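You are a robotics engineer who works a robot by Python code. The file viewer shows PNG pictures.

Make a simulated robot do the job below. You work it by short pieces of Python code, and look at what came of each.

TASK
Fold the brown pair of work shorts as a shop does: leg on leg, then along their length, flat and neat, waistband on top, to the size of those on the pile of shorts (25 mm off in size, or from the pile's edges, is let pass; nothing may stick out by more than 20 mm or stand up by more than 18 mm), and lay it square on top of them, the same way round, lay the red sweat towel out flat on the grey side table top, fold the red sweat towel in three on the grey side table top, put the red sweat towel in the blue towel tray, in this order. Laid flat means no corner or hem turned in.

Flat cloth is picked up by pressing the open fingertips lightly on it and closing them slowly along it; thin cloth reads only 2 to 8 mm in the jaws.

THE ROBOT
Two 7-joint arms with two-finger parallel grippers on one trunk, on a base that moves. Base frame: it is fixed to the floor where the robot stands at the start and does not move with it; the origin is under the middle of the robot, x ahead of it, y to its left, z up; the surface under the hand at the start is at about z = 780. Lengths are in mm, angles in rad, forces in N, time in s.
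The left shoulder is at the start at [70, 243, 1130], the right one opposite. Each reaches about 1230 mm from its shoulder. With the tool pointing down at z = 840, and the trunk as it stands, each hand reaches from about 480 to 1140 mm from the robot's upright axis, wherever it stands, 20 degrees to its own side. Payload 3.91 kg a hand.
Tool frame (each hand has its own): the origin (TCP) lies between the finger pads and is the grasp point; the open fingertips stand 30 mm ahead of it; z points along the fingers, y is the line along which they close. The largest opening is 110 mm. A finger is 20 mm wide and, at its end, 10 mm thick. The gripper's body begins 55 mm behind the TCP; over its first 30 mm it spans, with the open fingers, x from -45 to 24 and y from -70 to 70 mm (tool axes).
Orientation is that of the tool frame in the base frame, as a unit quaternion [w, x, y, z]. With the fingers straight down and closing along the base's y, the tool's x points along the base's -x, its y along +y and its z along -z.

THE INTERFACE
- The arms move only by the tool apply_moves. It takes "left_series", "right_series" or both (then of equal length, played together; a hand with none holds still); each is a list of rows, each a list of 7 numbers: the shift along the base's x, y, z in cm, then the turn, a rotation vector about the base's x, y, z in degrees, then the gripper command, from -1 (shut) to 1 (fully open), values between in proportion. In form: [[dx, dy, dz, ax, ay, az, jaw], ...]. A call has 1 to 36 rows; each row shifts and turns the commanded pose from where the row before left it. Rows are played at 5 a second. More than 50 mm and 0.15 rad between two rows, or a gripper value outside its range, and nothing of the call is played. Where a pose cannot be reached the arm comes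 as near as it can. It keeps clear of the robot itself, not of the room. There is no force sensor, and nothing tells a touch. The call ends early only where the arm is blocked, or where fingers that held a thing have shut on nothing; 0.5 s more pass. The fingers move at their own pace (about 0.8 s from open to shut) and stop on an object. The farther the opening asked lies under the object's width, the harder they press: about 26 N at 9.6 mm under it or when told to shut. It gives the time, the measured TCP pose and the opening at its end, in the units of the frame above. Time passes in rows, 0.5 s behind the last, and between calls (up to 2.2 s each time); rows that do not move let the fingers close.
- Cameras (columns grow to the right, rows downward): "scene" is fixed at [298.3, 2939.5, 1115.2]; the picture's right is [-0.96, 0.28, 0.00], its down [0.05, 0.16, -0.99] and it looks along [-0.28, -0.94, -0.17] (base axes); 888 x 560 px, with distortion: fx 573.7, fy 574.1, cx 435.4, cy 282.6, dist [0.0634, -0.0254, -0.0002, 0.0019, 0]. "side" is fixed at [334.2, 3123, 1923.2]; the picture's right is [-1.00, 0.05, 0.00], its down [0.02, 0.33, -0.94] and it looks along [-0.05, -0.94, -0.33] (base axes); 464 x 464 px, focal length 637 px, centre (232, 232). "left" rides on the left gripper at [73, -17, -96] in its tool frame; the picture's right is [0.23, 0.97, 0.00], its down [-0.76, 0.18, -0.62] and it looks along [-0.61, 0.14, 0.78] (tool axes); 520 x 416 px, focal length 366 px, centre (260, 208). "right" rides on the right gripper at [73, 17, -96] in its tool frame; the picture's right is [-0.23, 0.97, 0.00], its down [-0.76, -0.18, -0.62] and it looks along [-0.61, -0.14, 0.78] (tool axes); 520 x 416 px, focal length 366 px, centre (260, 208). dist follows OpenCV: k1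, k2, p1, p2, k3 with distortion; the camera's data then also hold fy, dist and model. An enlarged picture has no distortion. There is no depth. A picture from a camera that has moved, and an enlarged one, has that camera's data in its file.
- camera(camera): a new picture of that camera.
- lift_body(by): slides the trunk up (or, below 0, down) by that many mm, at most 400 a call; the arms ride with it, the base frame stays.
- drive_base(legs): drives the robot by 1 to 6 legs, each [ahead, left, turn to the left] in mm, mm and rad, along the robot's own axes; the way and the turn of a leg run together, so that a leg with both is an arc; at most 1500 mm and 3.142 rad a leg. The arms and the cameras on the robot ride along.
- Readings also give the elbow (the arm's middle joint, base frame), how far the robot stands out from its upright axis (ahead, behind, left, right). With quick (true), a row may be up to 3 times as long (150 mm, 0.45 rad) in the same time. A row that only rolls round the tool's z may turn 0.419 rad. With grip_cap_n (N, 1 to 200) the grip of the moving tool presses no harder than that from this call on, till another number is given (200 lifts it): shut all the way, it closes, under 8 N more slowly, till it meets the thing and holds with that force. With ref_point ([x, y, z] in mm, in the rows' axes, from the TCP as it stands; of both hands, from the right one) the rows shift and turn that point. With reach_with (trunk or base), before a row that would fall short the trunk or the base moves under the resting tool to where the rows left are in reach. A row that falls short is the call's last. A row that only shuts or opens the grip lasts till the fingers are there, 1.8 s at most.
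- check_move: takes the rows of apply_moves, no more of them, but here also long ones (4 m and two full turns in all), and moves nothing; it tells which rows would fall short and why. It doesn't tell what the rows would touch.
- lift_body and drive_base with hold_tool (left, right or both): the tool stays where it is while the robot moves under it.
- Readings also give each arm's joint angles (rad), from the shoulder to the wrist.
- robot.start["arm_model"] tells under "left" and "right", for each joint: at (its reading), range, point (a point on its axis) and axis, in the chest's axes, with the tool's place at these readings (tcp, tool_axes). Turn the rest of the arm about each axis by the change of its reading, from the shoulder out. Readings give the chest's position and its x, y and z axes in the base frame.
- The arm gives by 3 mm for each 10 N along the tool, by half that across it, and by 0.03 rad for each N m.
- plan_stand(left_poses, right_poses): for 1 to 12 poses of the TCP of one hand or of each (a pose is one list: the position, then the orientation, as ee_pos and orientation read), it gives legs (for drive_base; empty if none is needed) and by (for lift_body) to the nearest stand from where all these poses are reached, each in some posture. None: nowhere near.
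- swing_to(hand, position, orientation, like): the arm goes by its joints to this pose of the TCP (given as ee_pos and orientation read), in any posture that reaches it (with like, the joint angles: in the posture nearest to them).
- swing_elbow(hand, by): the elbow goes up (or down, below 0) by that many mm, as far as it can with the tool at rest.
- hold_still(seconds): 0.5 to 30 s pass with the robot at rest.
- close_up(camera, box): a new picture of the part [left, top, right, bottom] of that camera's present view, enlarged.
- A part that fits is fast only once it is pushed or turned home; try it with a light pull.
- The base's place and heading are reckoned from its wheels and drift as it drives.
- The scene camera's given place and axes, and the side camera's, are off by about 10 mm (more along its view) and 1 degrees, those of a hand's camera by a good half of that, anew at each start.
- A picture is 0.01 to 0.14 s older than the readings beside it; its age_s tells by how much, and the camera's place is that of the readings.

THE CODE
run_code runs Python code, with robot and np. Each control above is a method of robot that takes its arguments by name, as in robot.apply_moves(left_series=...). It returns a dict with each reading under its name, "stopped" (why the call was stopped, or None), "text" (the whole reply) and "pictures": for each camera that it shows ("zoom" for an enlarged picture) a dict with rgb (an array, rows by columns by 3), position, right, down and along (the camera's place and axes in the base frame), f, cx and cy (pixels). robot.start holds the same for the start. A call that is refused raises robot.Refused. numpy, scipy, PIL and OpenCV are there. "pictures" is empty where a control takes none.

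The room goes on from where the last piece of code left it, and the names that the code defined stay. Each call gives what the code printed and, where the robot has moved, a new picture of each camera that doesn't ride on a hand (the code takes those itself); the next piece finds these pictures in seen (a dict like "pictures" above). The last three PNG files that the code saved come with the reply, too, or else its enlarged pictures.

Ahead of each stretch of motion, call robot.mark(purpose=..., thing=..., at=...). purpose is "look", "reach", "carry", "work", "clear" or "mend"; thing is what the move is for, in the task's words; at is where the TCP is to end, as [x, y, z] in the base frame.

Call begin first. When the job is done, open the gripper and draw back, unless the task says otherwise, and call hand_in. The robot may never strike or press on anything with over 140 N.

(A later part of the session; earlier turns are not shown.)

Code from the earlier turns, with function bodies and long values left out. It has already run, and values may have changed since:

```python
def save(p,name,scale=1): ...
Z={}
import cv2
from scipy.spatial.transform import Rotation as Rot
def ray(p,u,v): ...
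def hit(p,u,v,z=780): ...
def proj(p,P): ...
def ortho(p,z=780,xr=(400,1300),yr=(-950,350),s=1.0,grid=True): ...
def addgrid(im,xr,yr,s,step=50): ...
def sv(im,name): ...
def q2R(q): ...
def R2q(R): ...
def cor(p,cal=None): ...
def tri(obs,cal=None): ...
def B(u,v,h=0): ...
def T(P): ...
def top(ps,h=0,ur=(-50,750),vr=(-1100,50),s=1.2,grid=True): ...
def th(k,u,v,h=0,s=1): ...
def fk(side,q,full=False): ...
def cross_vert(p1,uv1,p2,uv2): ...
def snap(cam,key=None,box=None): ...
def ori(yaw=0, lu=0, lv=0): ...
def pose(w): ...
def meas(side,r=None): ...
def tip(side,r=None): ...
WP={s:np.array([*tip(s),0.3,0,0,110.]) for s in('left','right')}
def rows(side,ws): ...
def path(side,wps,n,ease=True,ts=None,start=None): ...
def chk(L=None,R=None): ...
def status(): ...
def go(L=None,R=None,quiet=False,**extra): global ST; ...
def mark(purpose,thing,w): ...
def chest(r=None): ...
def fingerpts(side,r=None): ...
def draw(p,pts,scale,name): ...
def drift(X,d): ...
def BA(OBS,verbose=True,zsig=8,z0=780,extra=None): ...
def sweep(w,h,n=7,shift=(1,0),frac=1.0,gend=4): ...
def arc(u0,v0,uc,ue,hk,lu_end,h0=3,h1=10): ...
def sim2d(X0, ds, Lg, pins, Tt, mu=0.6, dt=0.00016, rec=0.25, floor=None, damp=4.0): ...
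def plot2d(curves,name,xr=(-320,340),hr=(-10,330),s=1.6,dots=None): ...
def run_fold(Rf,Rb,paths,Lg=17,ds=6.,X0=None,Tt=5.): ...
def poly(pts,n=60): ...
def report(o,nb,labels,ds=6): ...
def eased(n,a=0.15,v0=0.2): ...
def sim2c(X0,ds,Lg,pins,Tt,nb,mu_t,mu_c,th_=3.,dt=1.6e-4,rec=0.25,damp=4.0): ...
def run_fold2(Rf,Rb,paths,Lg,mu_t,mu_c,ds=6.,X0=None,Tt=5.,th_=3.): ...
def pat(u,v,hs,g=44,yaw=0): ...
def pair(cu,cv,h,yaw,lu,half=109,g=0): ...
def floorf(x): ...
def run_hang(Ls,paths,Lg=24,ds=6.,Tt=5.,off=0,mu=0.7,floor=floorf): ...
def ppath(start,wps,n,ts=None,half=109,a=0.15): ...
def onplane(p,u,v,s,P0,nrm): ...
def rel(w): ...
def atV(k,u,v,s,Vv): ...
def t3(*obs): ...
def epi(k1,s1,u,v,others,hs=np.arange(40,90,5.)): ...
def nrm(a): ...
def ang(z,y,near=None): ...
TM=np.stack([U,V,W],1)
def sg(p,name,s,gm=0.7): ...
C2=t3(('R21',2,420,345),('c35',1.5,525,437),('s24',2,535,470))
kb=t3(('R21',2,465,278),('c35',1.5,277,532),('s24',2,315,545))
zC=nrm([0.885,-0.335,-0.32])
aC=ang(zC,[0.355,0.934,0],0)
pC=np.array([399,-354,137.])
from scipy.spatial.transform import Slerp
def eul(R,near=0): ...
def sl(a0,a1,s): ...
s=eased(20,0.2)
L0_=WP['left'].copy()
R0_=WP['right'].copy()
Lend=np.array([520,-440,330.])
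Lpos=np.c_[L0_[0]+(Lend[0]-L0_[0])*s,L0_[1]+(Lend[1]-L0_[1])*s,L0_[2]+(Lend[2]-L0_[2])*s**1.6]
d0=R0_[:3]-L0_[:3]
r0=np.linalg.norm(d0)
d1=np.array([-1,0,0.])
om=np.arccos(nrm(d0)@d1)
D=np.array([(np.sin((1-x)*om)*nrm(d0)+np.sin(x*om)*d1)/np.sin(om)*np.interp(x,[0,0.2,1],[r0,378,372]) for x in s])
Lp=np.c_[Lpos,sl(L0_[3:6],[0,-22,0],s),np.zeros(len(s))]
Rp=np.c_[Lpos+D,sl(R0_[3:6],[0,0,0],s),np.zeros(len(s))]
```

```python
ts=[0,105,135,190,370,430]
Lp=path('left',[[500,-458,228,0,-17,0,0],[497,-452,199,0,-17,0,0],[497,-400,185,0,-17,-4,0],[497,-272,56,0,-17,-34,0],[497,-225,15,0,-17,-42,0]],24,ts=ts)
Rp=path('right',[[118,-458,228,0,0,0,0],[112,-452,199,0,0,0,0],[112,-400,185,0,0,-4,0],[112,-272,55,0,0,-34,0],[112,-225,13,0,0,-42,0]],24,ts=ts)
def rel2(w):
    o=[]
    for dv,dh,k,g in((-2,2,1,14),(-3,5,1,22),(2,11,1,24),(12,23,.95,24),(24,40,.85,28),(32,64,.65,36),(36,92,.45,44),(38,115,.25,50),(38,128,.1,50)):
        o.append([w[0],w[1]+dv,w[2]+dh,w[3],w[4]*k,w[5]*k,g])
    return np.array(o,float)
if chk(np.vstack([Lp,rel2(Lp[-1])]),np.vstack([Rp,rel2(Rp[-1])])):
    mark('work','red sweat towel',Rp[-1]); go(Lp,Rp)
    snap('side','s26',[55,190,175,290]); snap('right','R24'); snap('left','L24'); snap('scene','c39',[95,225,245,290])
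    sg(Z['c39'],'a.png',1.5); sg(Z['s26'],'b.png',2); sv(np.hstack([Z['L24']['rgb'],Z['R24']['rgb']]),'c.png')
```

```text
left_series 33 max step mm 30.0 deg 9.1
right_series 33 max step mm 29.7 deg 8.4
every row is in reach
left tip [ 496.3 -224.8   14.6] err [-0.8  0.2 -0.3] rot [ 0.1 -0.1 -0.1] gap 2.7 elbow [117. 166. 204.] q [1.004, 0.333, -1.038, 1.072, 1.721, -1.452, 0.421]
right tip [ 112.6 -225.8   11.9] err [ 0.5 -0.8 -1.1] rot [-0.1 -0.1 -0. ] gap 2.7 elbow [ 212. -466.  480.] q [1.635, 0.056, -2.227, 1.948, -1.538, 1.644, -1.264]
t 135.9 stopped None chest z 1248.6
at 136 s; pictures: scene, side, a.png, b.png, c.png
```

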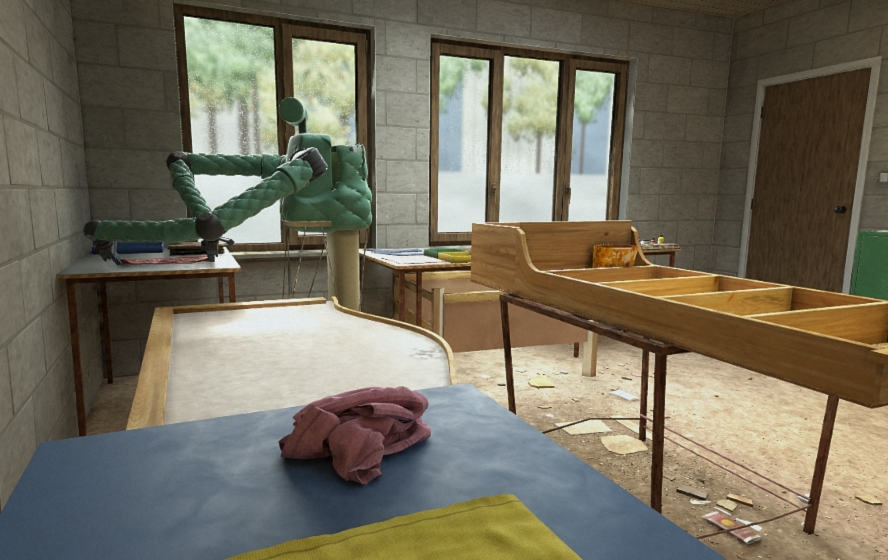

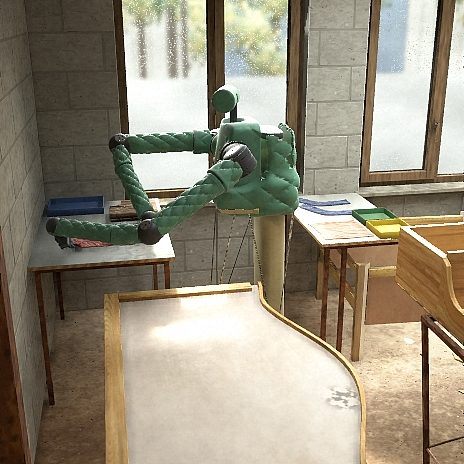

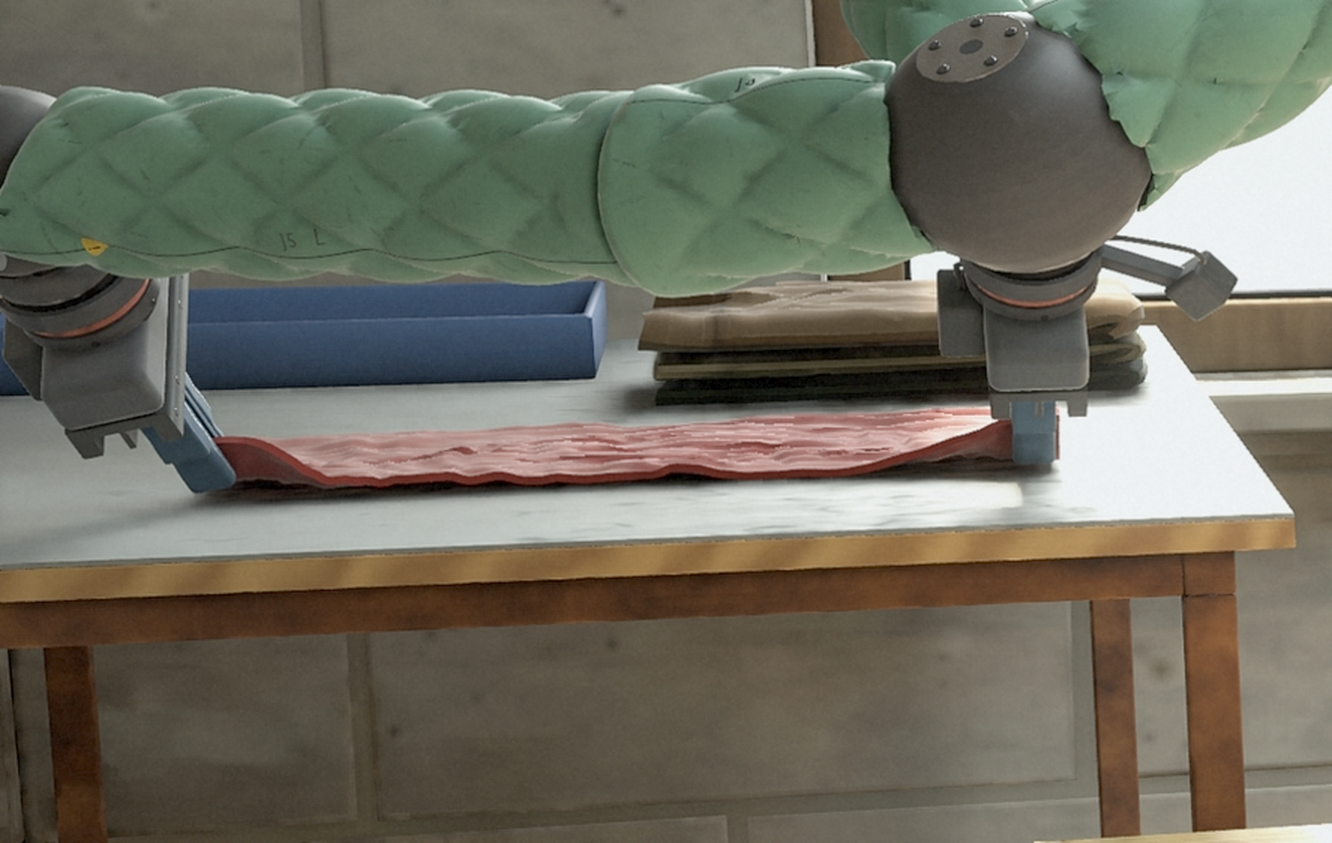

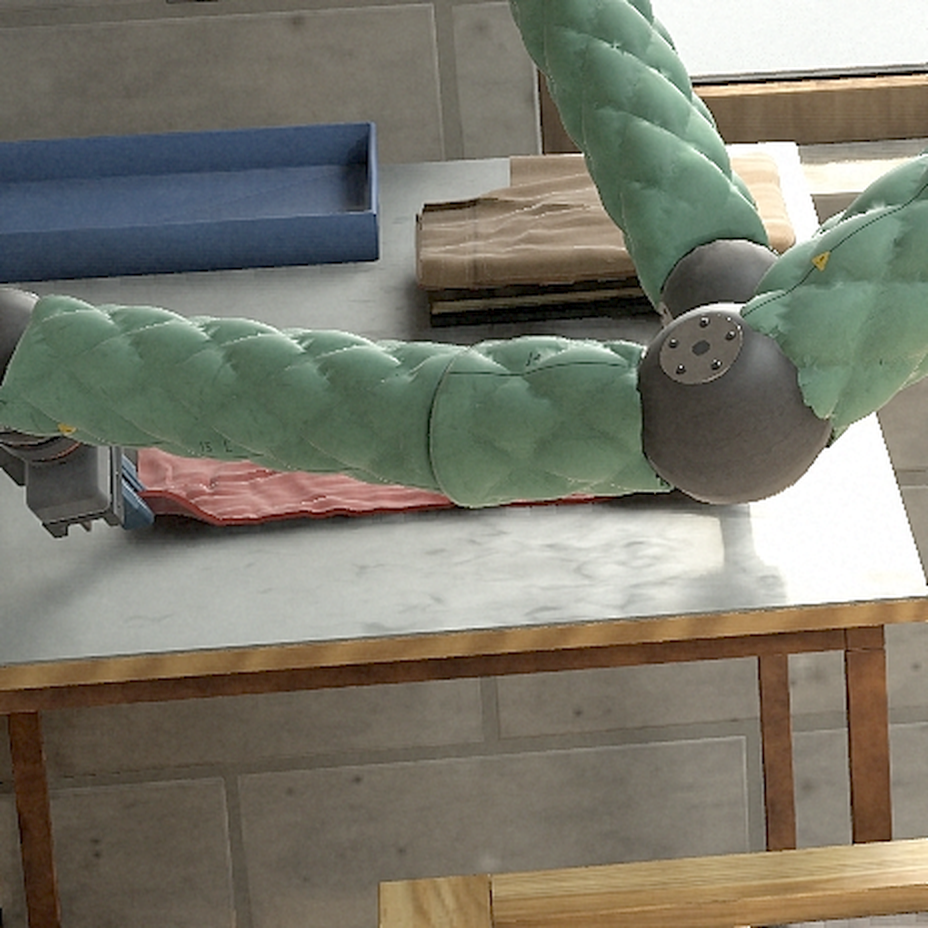

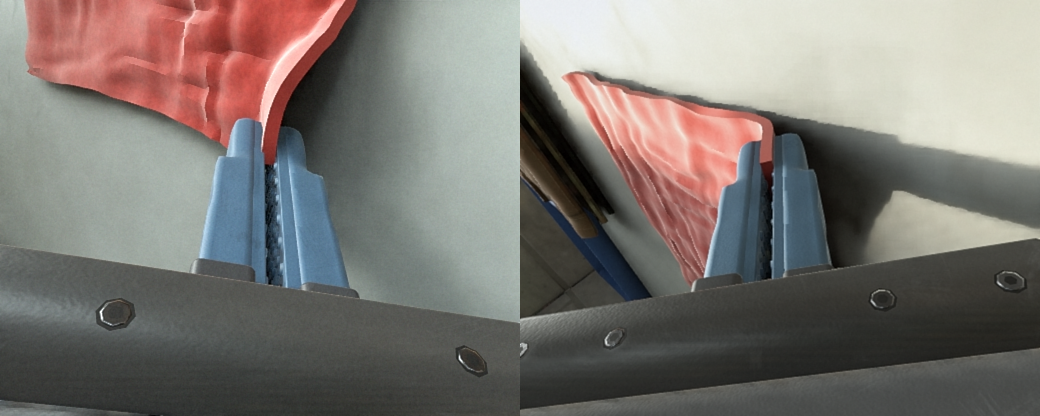

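```python
def rel2(w):
    o=[]
    for dv,dh,k,g in((-2,2,1,14),(-3,5,1,22),(2,11,1,24),(12,23,.95,24),(24,42,.85,28),(32,68,.7,36)):
        o.append([w[0],w[1]+dv,w[2]+dh,w[3],w[4]*k,w[5]*k,g])
    return np.array(o,float)
Lr,Rr=rel2(WP['left']),rel2(WP['right'])
Lq=path('left',[[330,-185,150,-45,-5,-15,46],[112,-222,150,-90,0,-4,46]],15,start=Lr[-1]); Rq=path('right',[[112,-290,140,-40,0,-12,46],[112,-404,150,-90,0,4,46]],15,start=Rr[-1])
Lp=np.vstack([Lr,Lq]); Rp=np.vstack([Rr,Rq])
if chk(Lp,Rp):
    mark('clear','red sweat towel',Rp[-1]); go(Lp,Rp)
    snap('side','s27',[55,190,175,290]); snap('right','R25'); snap('left','L25'); snap('scene','c40',[95,225,245,290])
    sg(Z['c40'],'a.png',1.5); sg(Z['s27'],'b.png',2); sv(np.hstack([top([Z['L25']],h=4,ur=(30,550),vr=(-520,-150),s=1.7),top([Z['R25']],h=4,ur=(30,550),vr=(-620,-250),s=1.7)]),'c.png')
```

```text
left_series 21 max step mm 36.9 deg 7.1
right_series 21 max step mm 28.3 deg 7.6
every row is in reach
left tip [ 110.8 -222.2  150.4] err [-1.2 -0.2  0.4] rot [ 0.1 -0.   0. ] gap 44.9 elbow [103. 289. 292.] q [1.168, 0.585, -1.384, 2.295, 1.276, -1.689, 0.073]
right tip [ 111.6 -405.   149. ] err [-0.3 -0.8 -1. ] rot [-0.4  0.1 -0.2] gap 45.9 elbow [  10. -886.  524.] q [1.777, 0.949, -2.049, 2.403, -1.719, 1.211, -0.115]
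t 141.2 stopped None chest z 1251.1
at 141 s; pictures: scene, side, a.png, b.png, c.png
```

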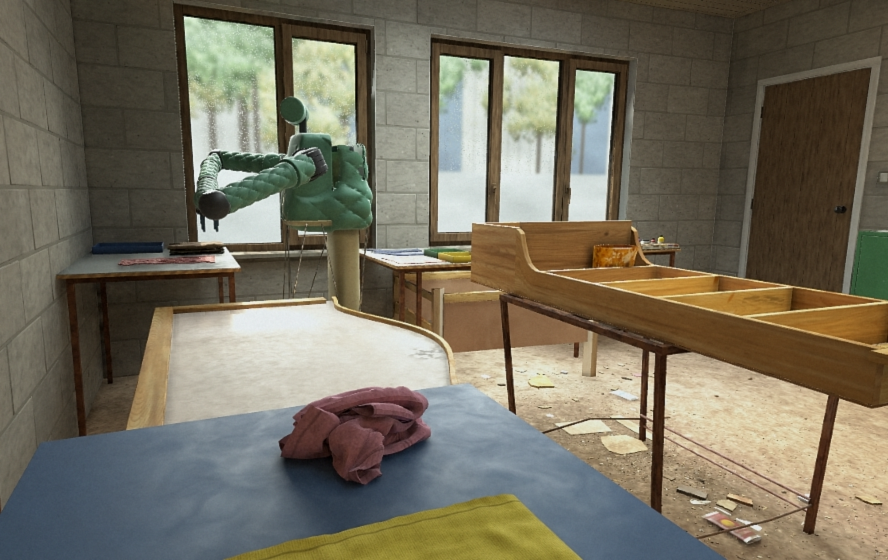

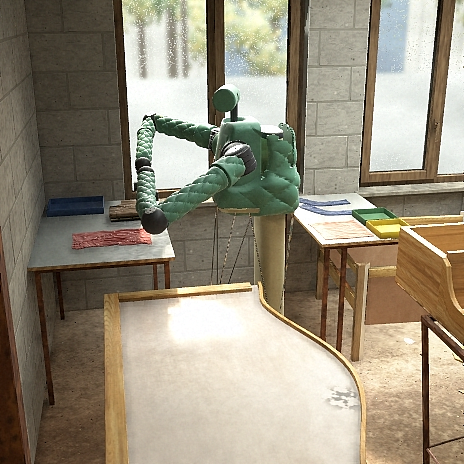

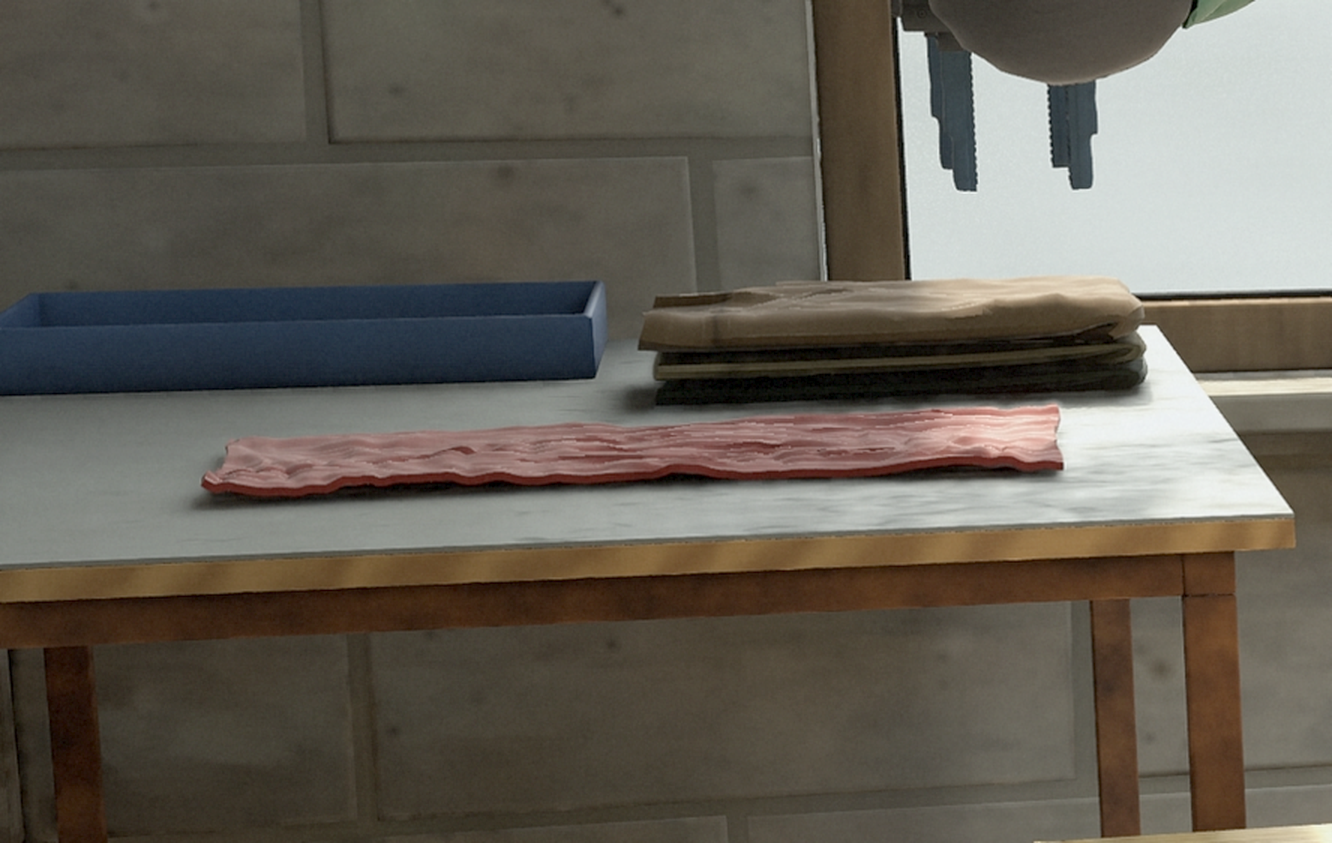

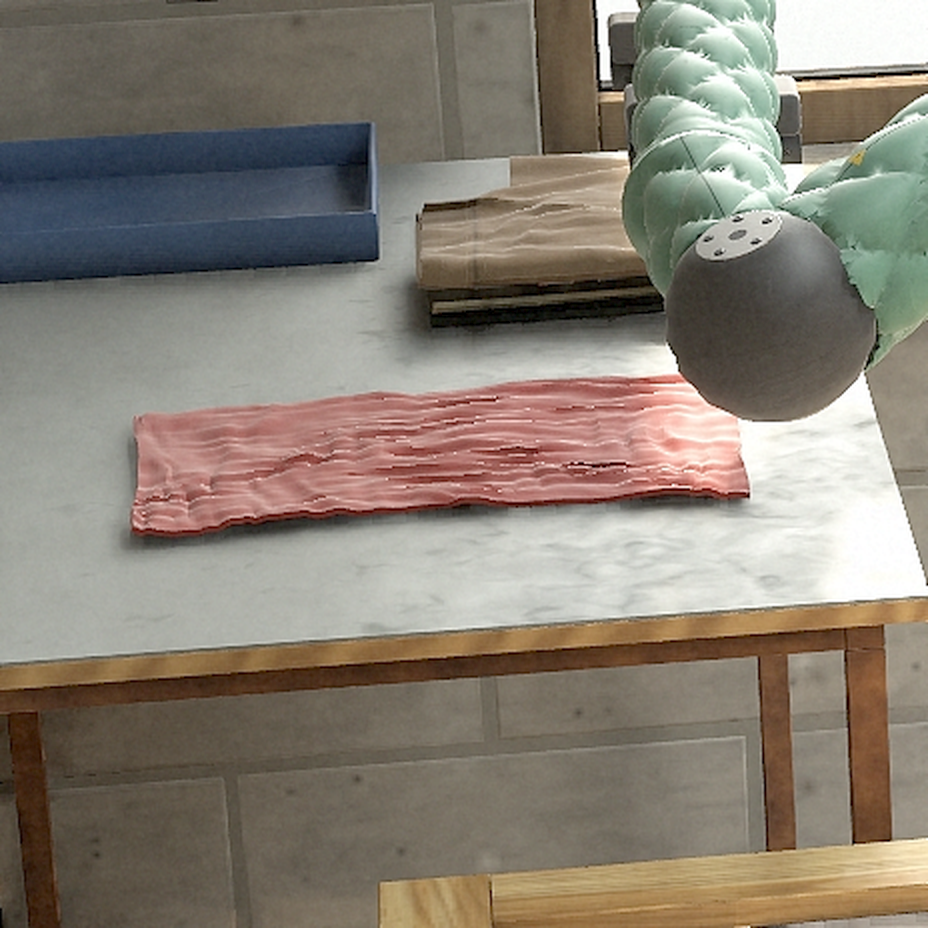

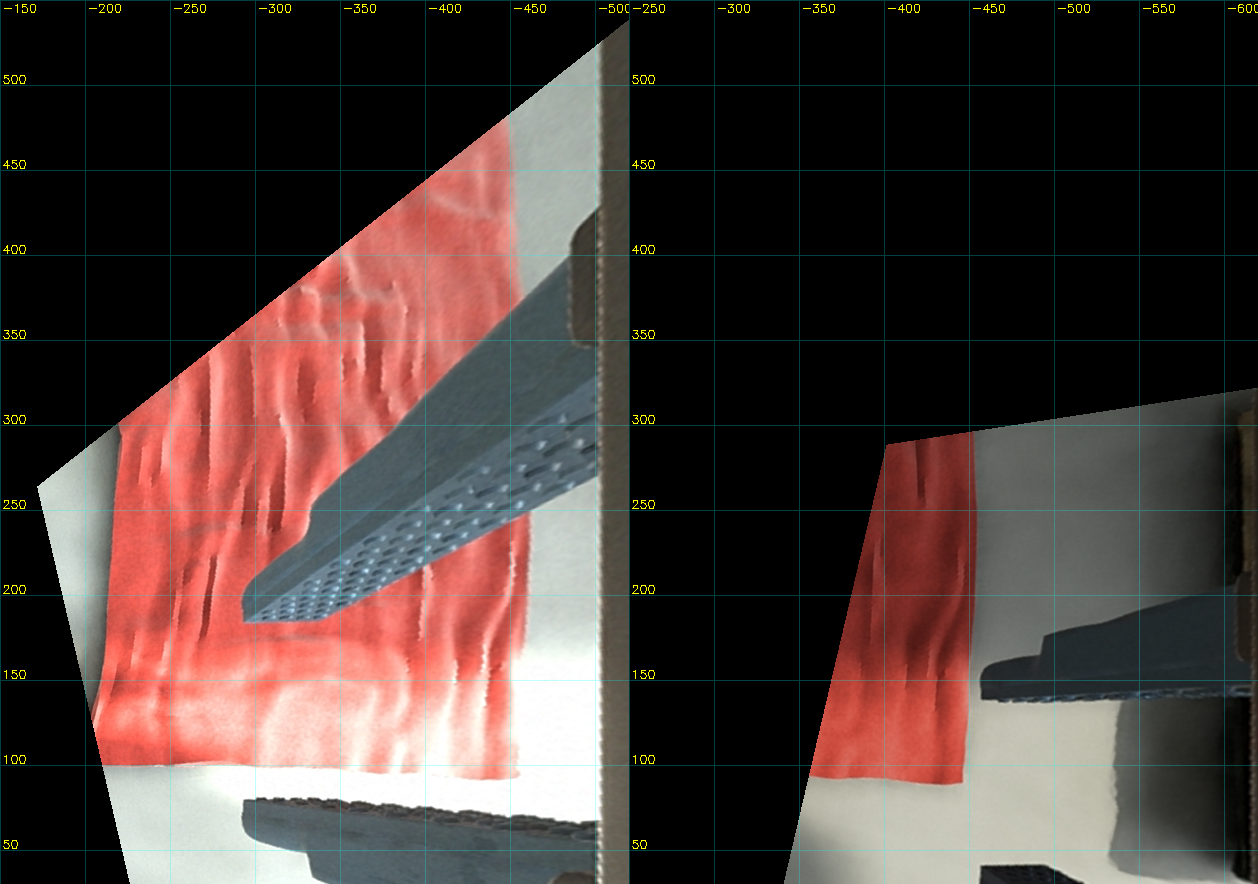

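```python
snap('side','s28',[66,222,104,260]); snap('scene','c41',[112,245,162,277]); snap('scene','c42',[172,243,222,275])
sg(Z['s28'],'a.png',2,0.9); sg(Z['c41'],'b.png',1.3,0.9); sg(Z['c42'],'c.png',1.3,0.9)
print('far-left',t3(('c40',1.5,202,484),('s27',2,132,522)),'far-right',t3(('c40',1.5,236,439),('s27',2,137,414)),'near-left',t3(('c40',1.5,1062,463),('s27',2,749,492)))
```

```text
far-left [ 501.  -217.3   10.1] far-right [ 505.8 -443.8    7.6] near-left [  99.6 -201.2    6.5]
at 141 s; pictures: a.png, b.png, c.png
```

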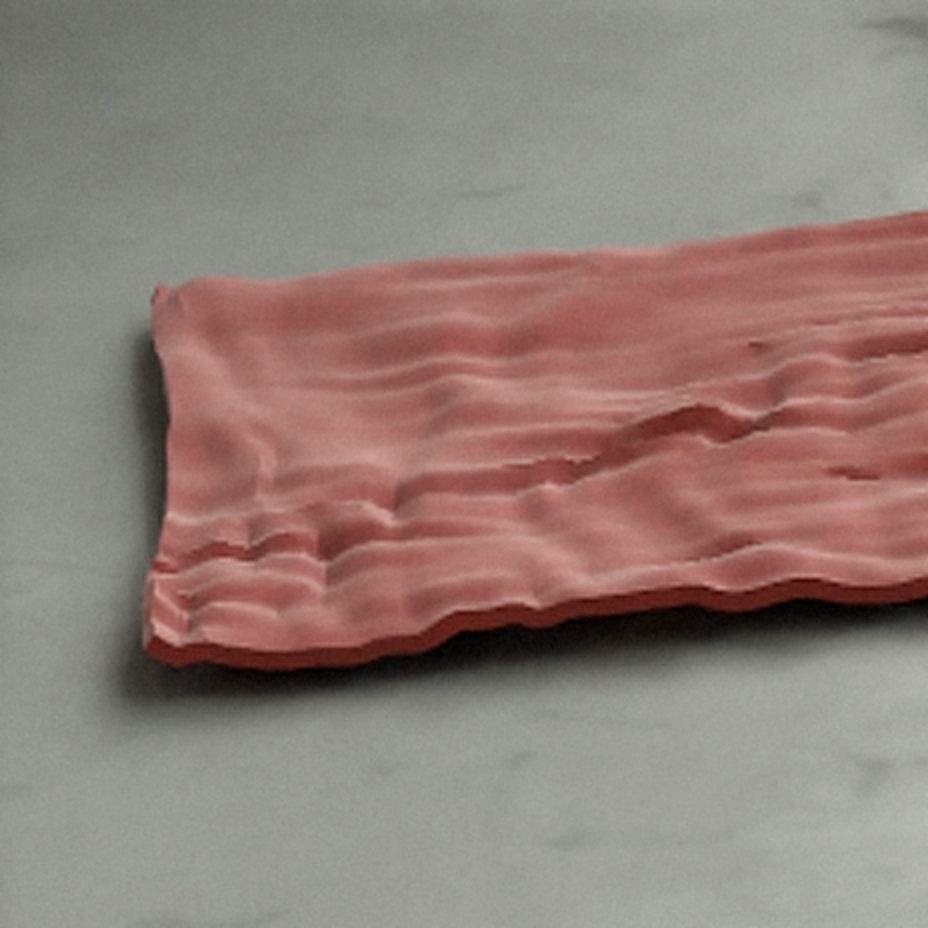

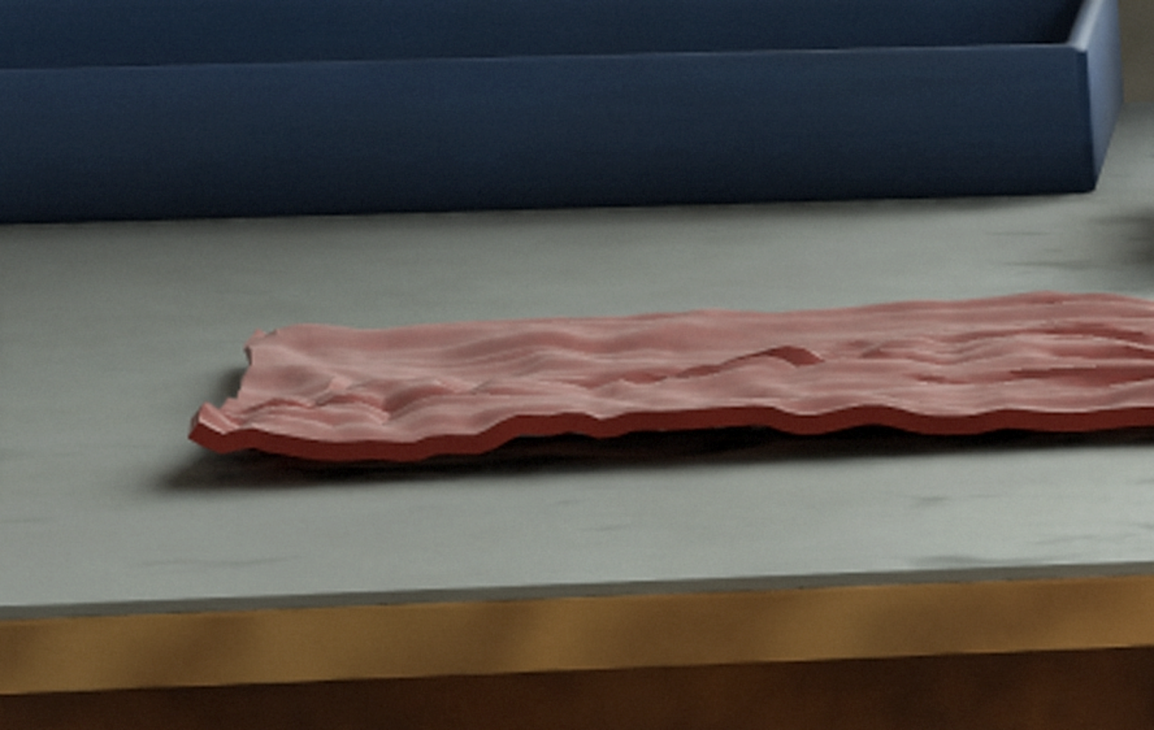

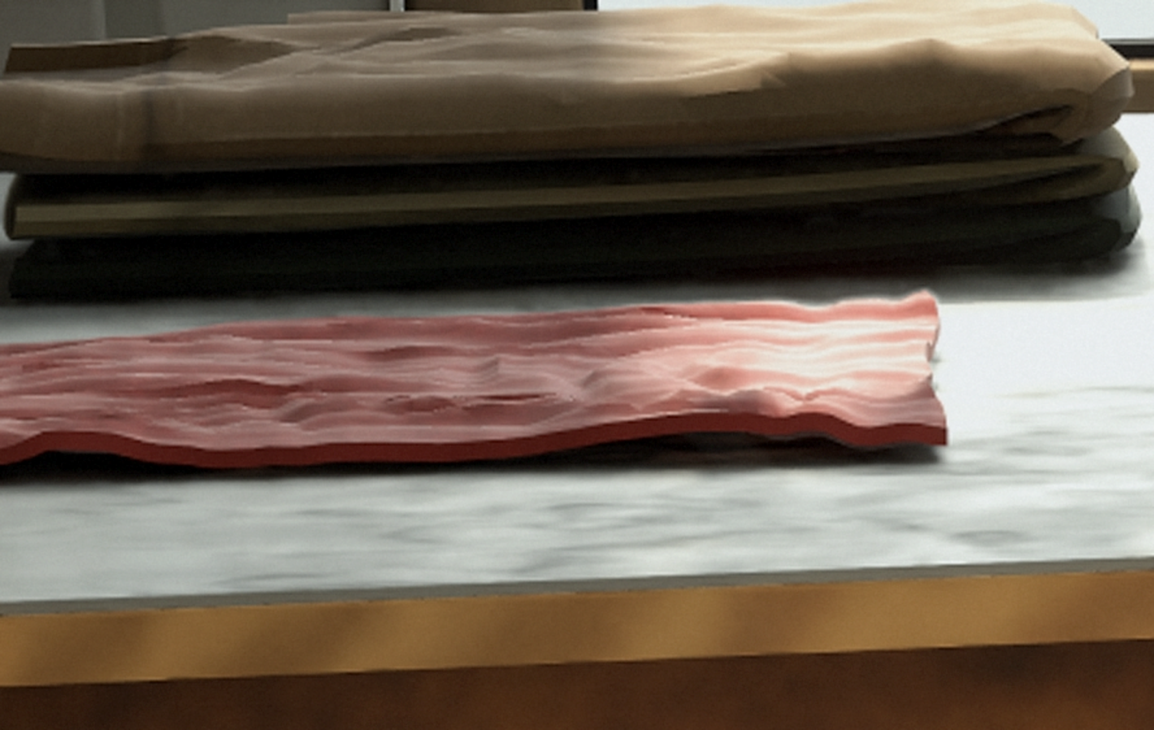

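```python
R_=102
cands=[[[-R_,0,0],[-55,48,0],[-10,R_-20,-5],[25,R_-35,-15],[R_-25,22,-30],[R_-3,7,-35]],
       [[-R_,0,0],[-55,48,0],[-10,R_-15,-5],[25,R_-25,-15],[R_-25,32,-30],[R_-3,7,-35]],
       [[-R_,0,0],[-55,48,0],[-10,R_-15,-5],[30,R_-20,-15],[R_-22,40,-30],[R_-3,7,-35]]]
for Lg in(17,26):
    o,nb=run_fold2(R_,276,[poly(c) for c in cands],Lg,0.35,0.8,Tt=3.5,th_=4.)
    for k in range(3):
        c=o[-1,k]; seg=c[nb-12:nb+12]; print(Lg,k,'extreme %.1f material offset %d bottom shift %.1f loop h %.1f maxx %.1f'%(seg[:,0].min(),(12-seg[:,0].argmin())*6,c[0,0]-276,seg[:,1].max(),c[nb:,0].max()))
plot2d([o[::1,0],o[::1,1]],'a.png',xr=(-130,200),hr=(-10,110),s=3)
```

```text
17 0 extreme 4.9 material offset 0 bottom shift 1.8 loop h 15.5 maxx 102.4
17 1 extreme 4.9 material offset 0 bottom shift 1.8 loop h 15.5 maxx 102.4
17 2 extreme 4.8 material offset 0 bottom shift 1.9 loop h 15.4 maxx 102.4
26 0 extreme 9.2 material offset 0 bottom shift 4.3 loop h 23.4 maxx 102.4
26 1 extreme 9.1 material offset 0 bottom shift 4.3 loop h 23.4 maxx 102.4
26 2 extreme 9.1 material offset 0 bottom shift 4.2 loop h 23.5 maxx 102.4
at 141 s; pictures: a.png
```

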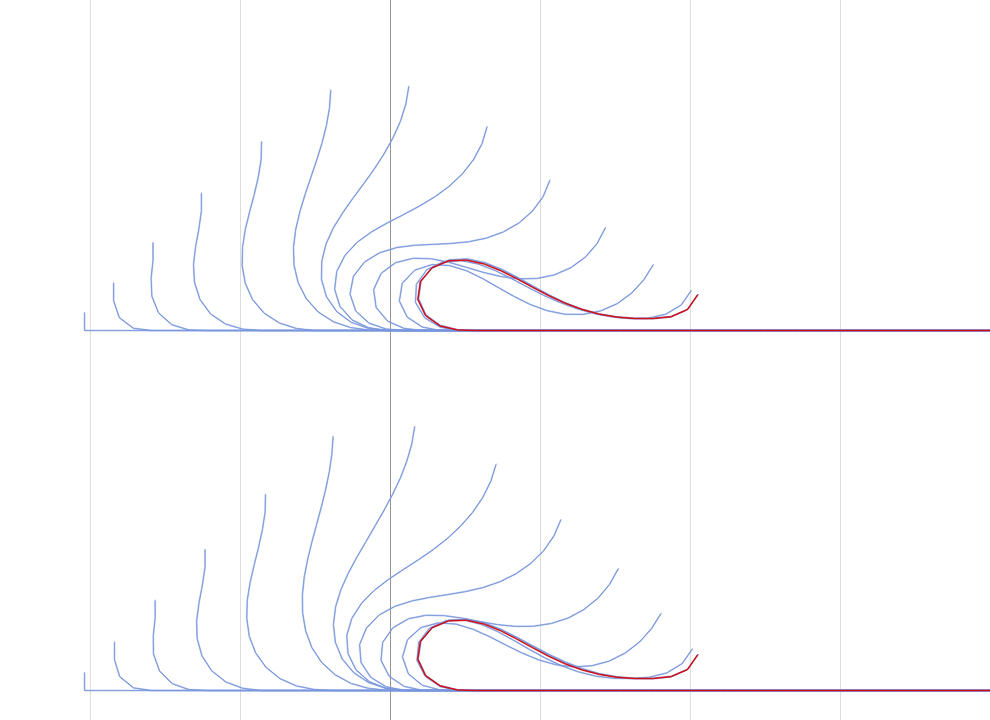

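```python
print(WP); status()
p=snap('scene','s0',[95,225,245,290]); save(p,'a.png',1)
p=snap('side','d0',[55,190,175,290]); save(p,'b.png',1)
```

```text
{'left': array([ 112., -222.,  150.,  -90.,    0.,   -4.,   46.]), 'right': array([ 112., -404.,  150.,  -90.,    0.,    4.,   46.])}
left tip [ 110.8 -222.2  150.4] err [-1.2 -0.2  0.4] rot [ 0.1 -0.   0. ] gap 44.9 elbow [103. 289. 292.] q [1.168, 0.585, -1.384, 2.295, 1.276, -1.689, 0.073]
right tip [ 111.6 -405.   149. ] err [-0.3 -0.8 -1. ] rot [-0.4  0.1 -0.2] gap 45.9 elbow [  10. -886.  524.] q [1.777, 0.949, -2.049, 2.403, -1.719, 1.211, -0.115]
t 141.2 stopped None chest z 1251.1
at 141 s; pictures: a.png, b.png
```

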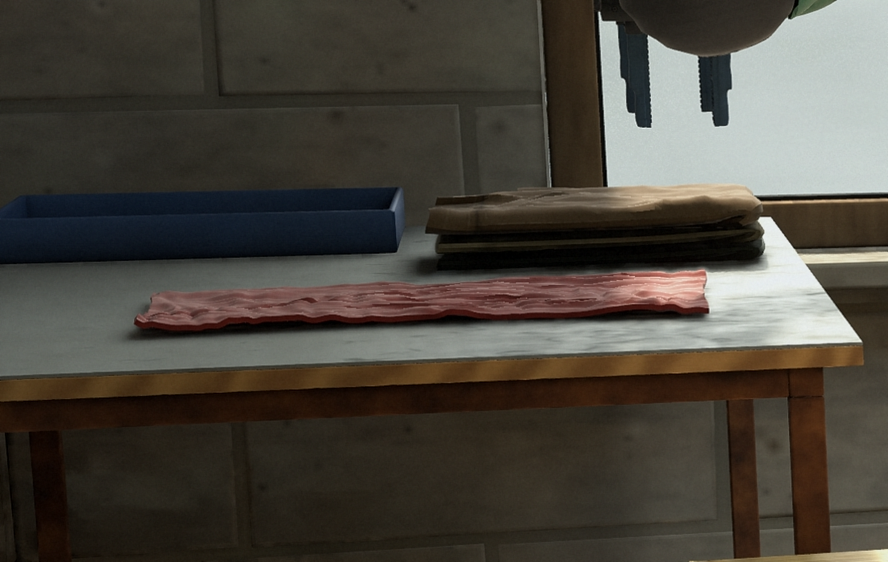

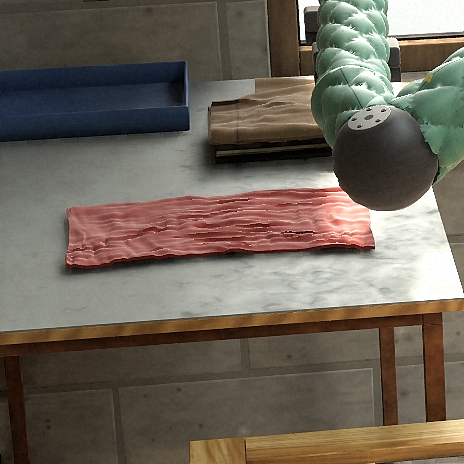

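```python
pl=snap('left','l0'); pr=snap('right','r0')
im=np.hstack([pl['rgb'],pr['rgb']]); sv(cv2.resize(im,None,fx=1.5,fy=1.5,interpolation=cv2.INTER_CUBIC),'a.png')
sv(top([pl],2,(0,330),(-520,-130),2.2),'b.png')
sv(top([pr],2,(0,330),(-520,-130),2.2),'c.png')
```

```text
at 141 s; pictures: a.png, b.png, c.png
```

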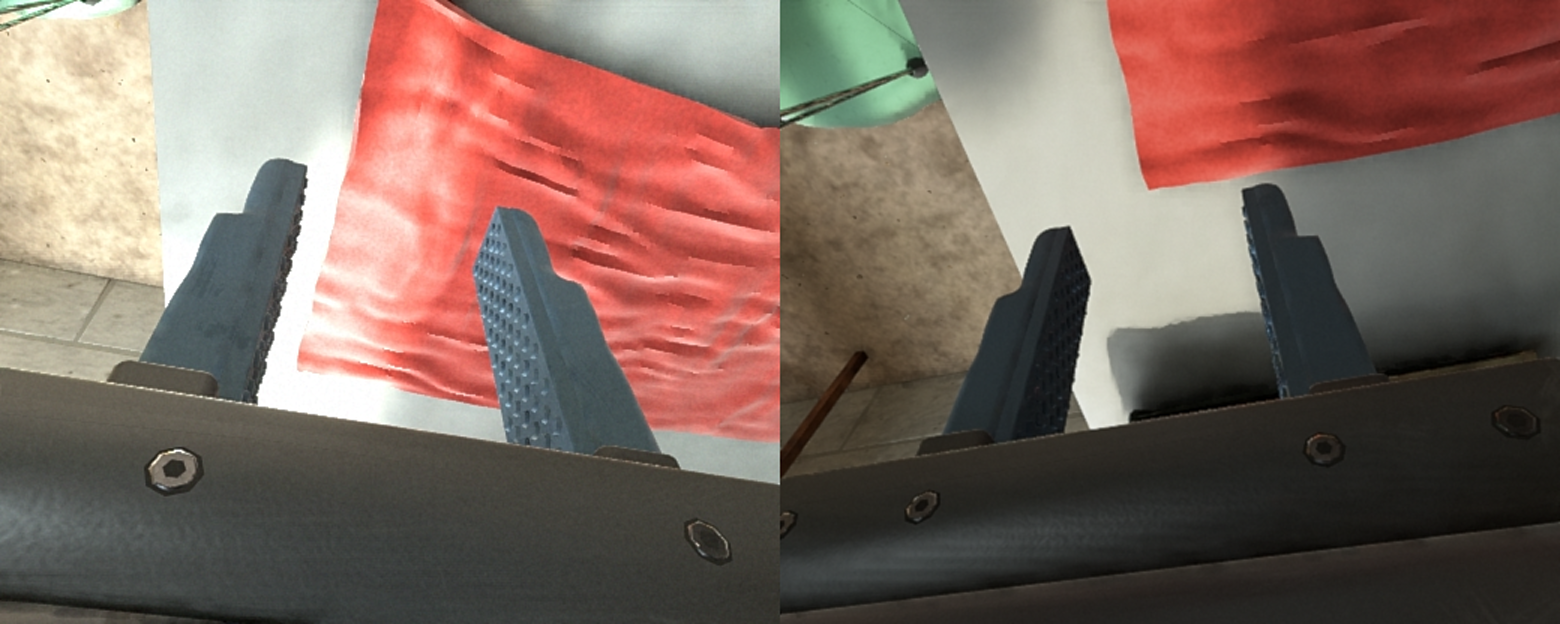

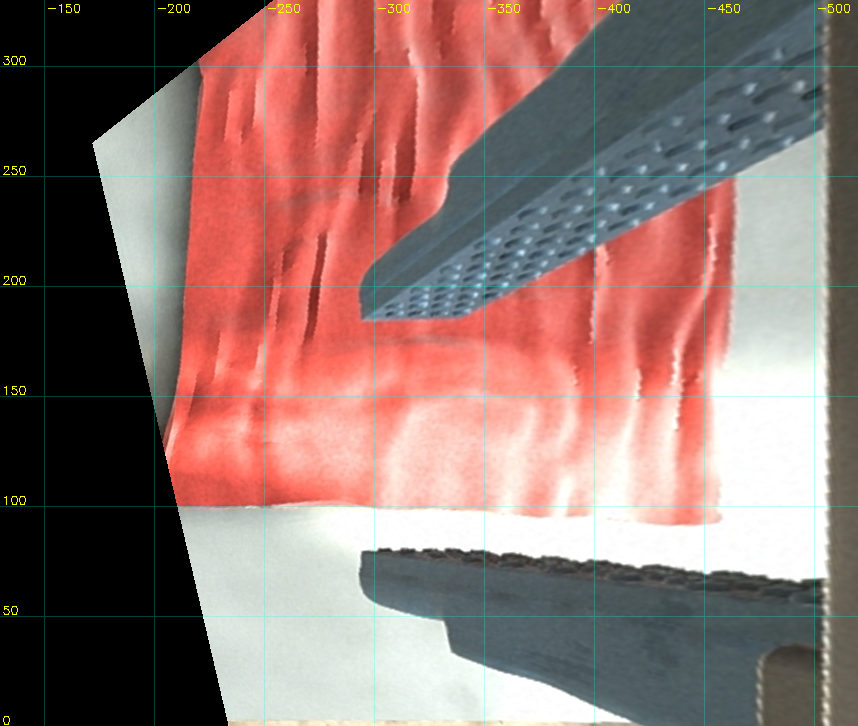

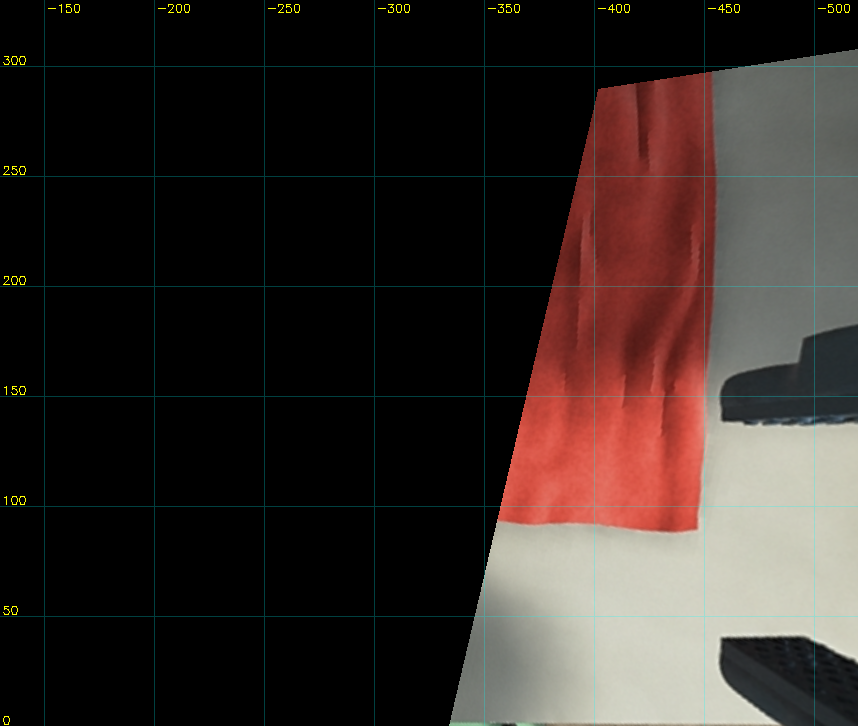

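```python
wl=[110,-229,1.5,-90,0,-1,38]; wr=[100,-420,0,-90,0,1,38]
L=path('left',[[110,-229,25,-90,0,-1,38],wl],9,ts=[0,0.62,1]); R=path('right',[[100,-420,24,-90,0,1,38],wr],9,ts=[0,0.62,1])
if chk(L,R):
    mark('reach','red sweat towel',wl); go(L,R)
    pl=snap('left','l1'); pr=snap('right','r1')
    im=np.hstack([pl['rgb'],pr['rgb']]); sv(cv2.resize(im,None,fx=1.5,fy=1.5,interpolation=cv2.INTER_CUBIC),'a.png')
    p=snap('scene','s1',[180,235,240,290]); sg(p,'b.png',1,0.8)
```

```text
left_series 9 max step mm 32.7 deg 0.9
right_series 9 max step mm 33.3 deg 0.9
every row is in reach
left tip [ 108.6 -229.2    3.2] err [-1.5 -0.   1.7] rot [-0.3 -0.3 -0.2] gap 39.1 elbow [ 79. 278. 228.] q [1.038, 0.564, -1.548, 2.175, 1.038, -1.583, 0.021]
right tip [  99.6 -419.8    2.2] err [-0.5  0.3  2.2] rot [-0.2 -0.3 -0.2] gap 38.8 elbow [  36. -867.  448.] q [1.571, 0.892, -2.169, 2.314, -2.016, 1.131, -0.038]
t 143.3 stopped None chest z 1249.0
at 143 s; pictures: scene, side, a.png, b.png
```

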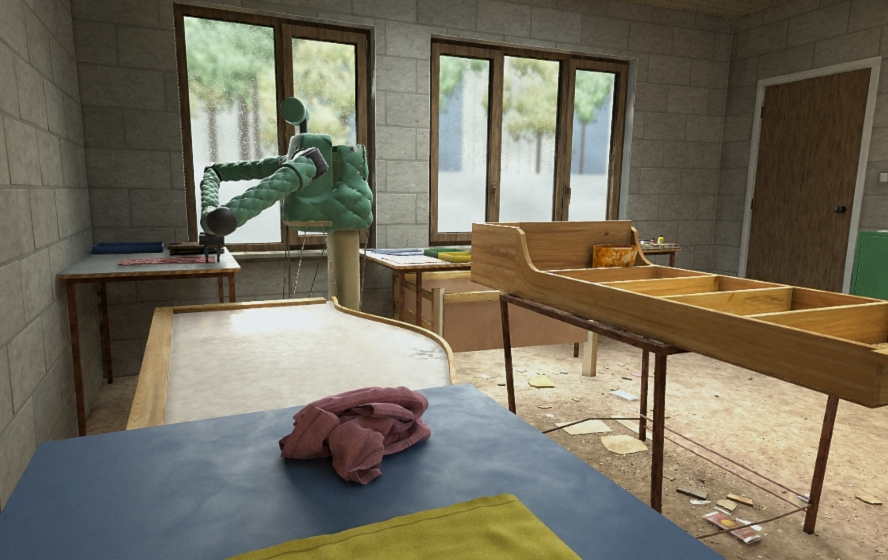

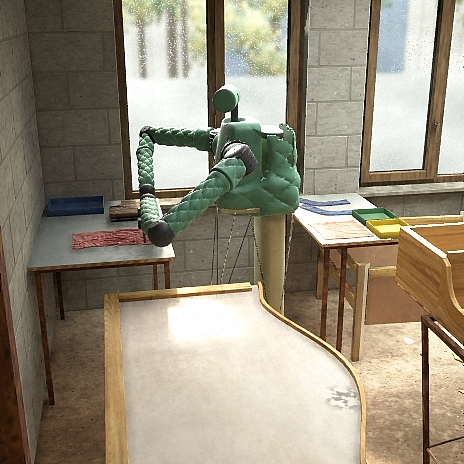

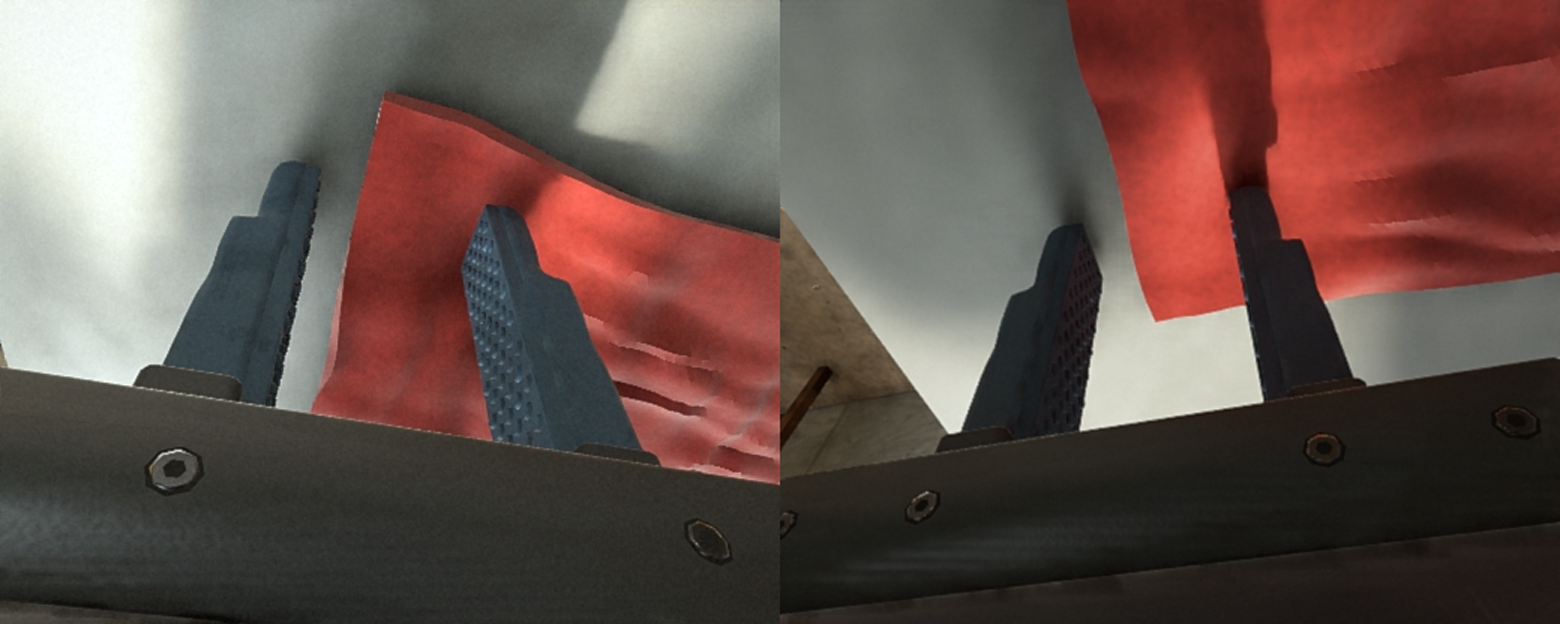

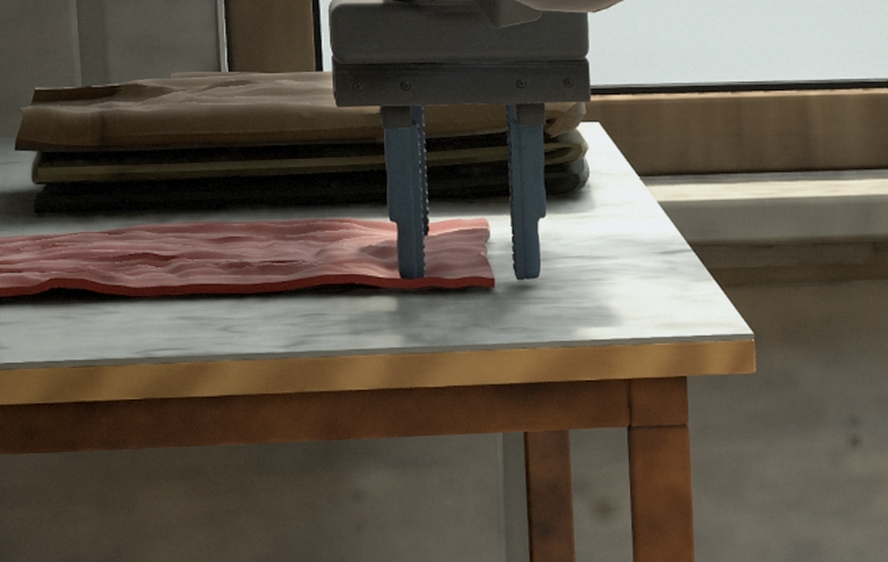

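```python
L=sweep(WP['left'],1.0,frac=0.85); R=sweep(WP['right'],-0.5,frac=0.85)
if chk(L,R):
    go(L,R)
    pl=snap('left','l2'); pr=snap('right','r2')
    im=np.hstack([pl['rgb'],pr['rgb']]); sv(cv2.resize(im,None,fx=1.5,fy=1.5,interpolation=cv2.INTER_CUBIC),'a.png')
    p=snap('scene','s2',[180,235,240,290]); sg(p,'b.png',1,0.8)
    p=snap('scene','s2b',[95,225,245,290]); sg(p,'c.png',1,0.8)
```

```text
left_series 9 max step mm 2.1 deg 0.0
right_series 9 max step mm 2.1 deg 0.0
every row is in reach
left tip [ 122.5 -229.     3.3] err [-2.   0.1  2.3] rot [-0.1 -0.1 -0.2] gap 4.4 elbow [ 82. 275. 230.] q [1.049, 0.56, -1.541, 2.149, 1.056, -1.581, -0.005]
right tip [ 112.6 -419.7    2.2] err [-1.8  0.5  2.7] rot [-0.4 -0.  -0.3] gap 4.8 elbow [  41. -863.  453.] q [1.587, 0.88, -2.173, 2.288, -1.984, 1.121, -0.061]
t 145.4 stopped None chest z 1248.1
at 145 s; pictures: scene, side, a.png, b.png, c.png
```

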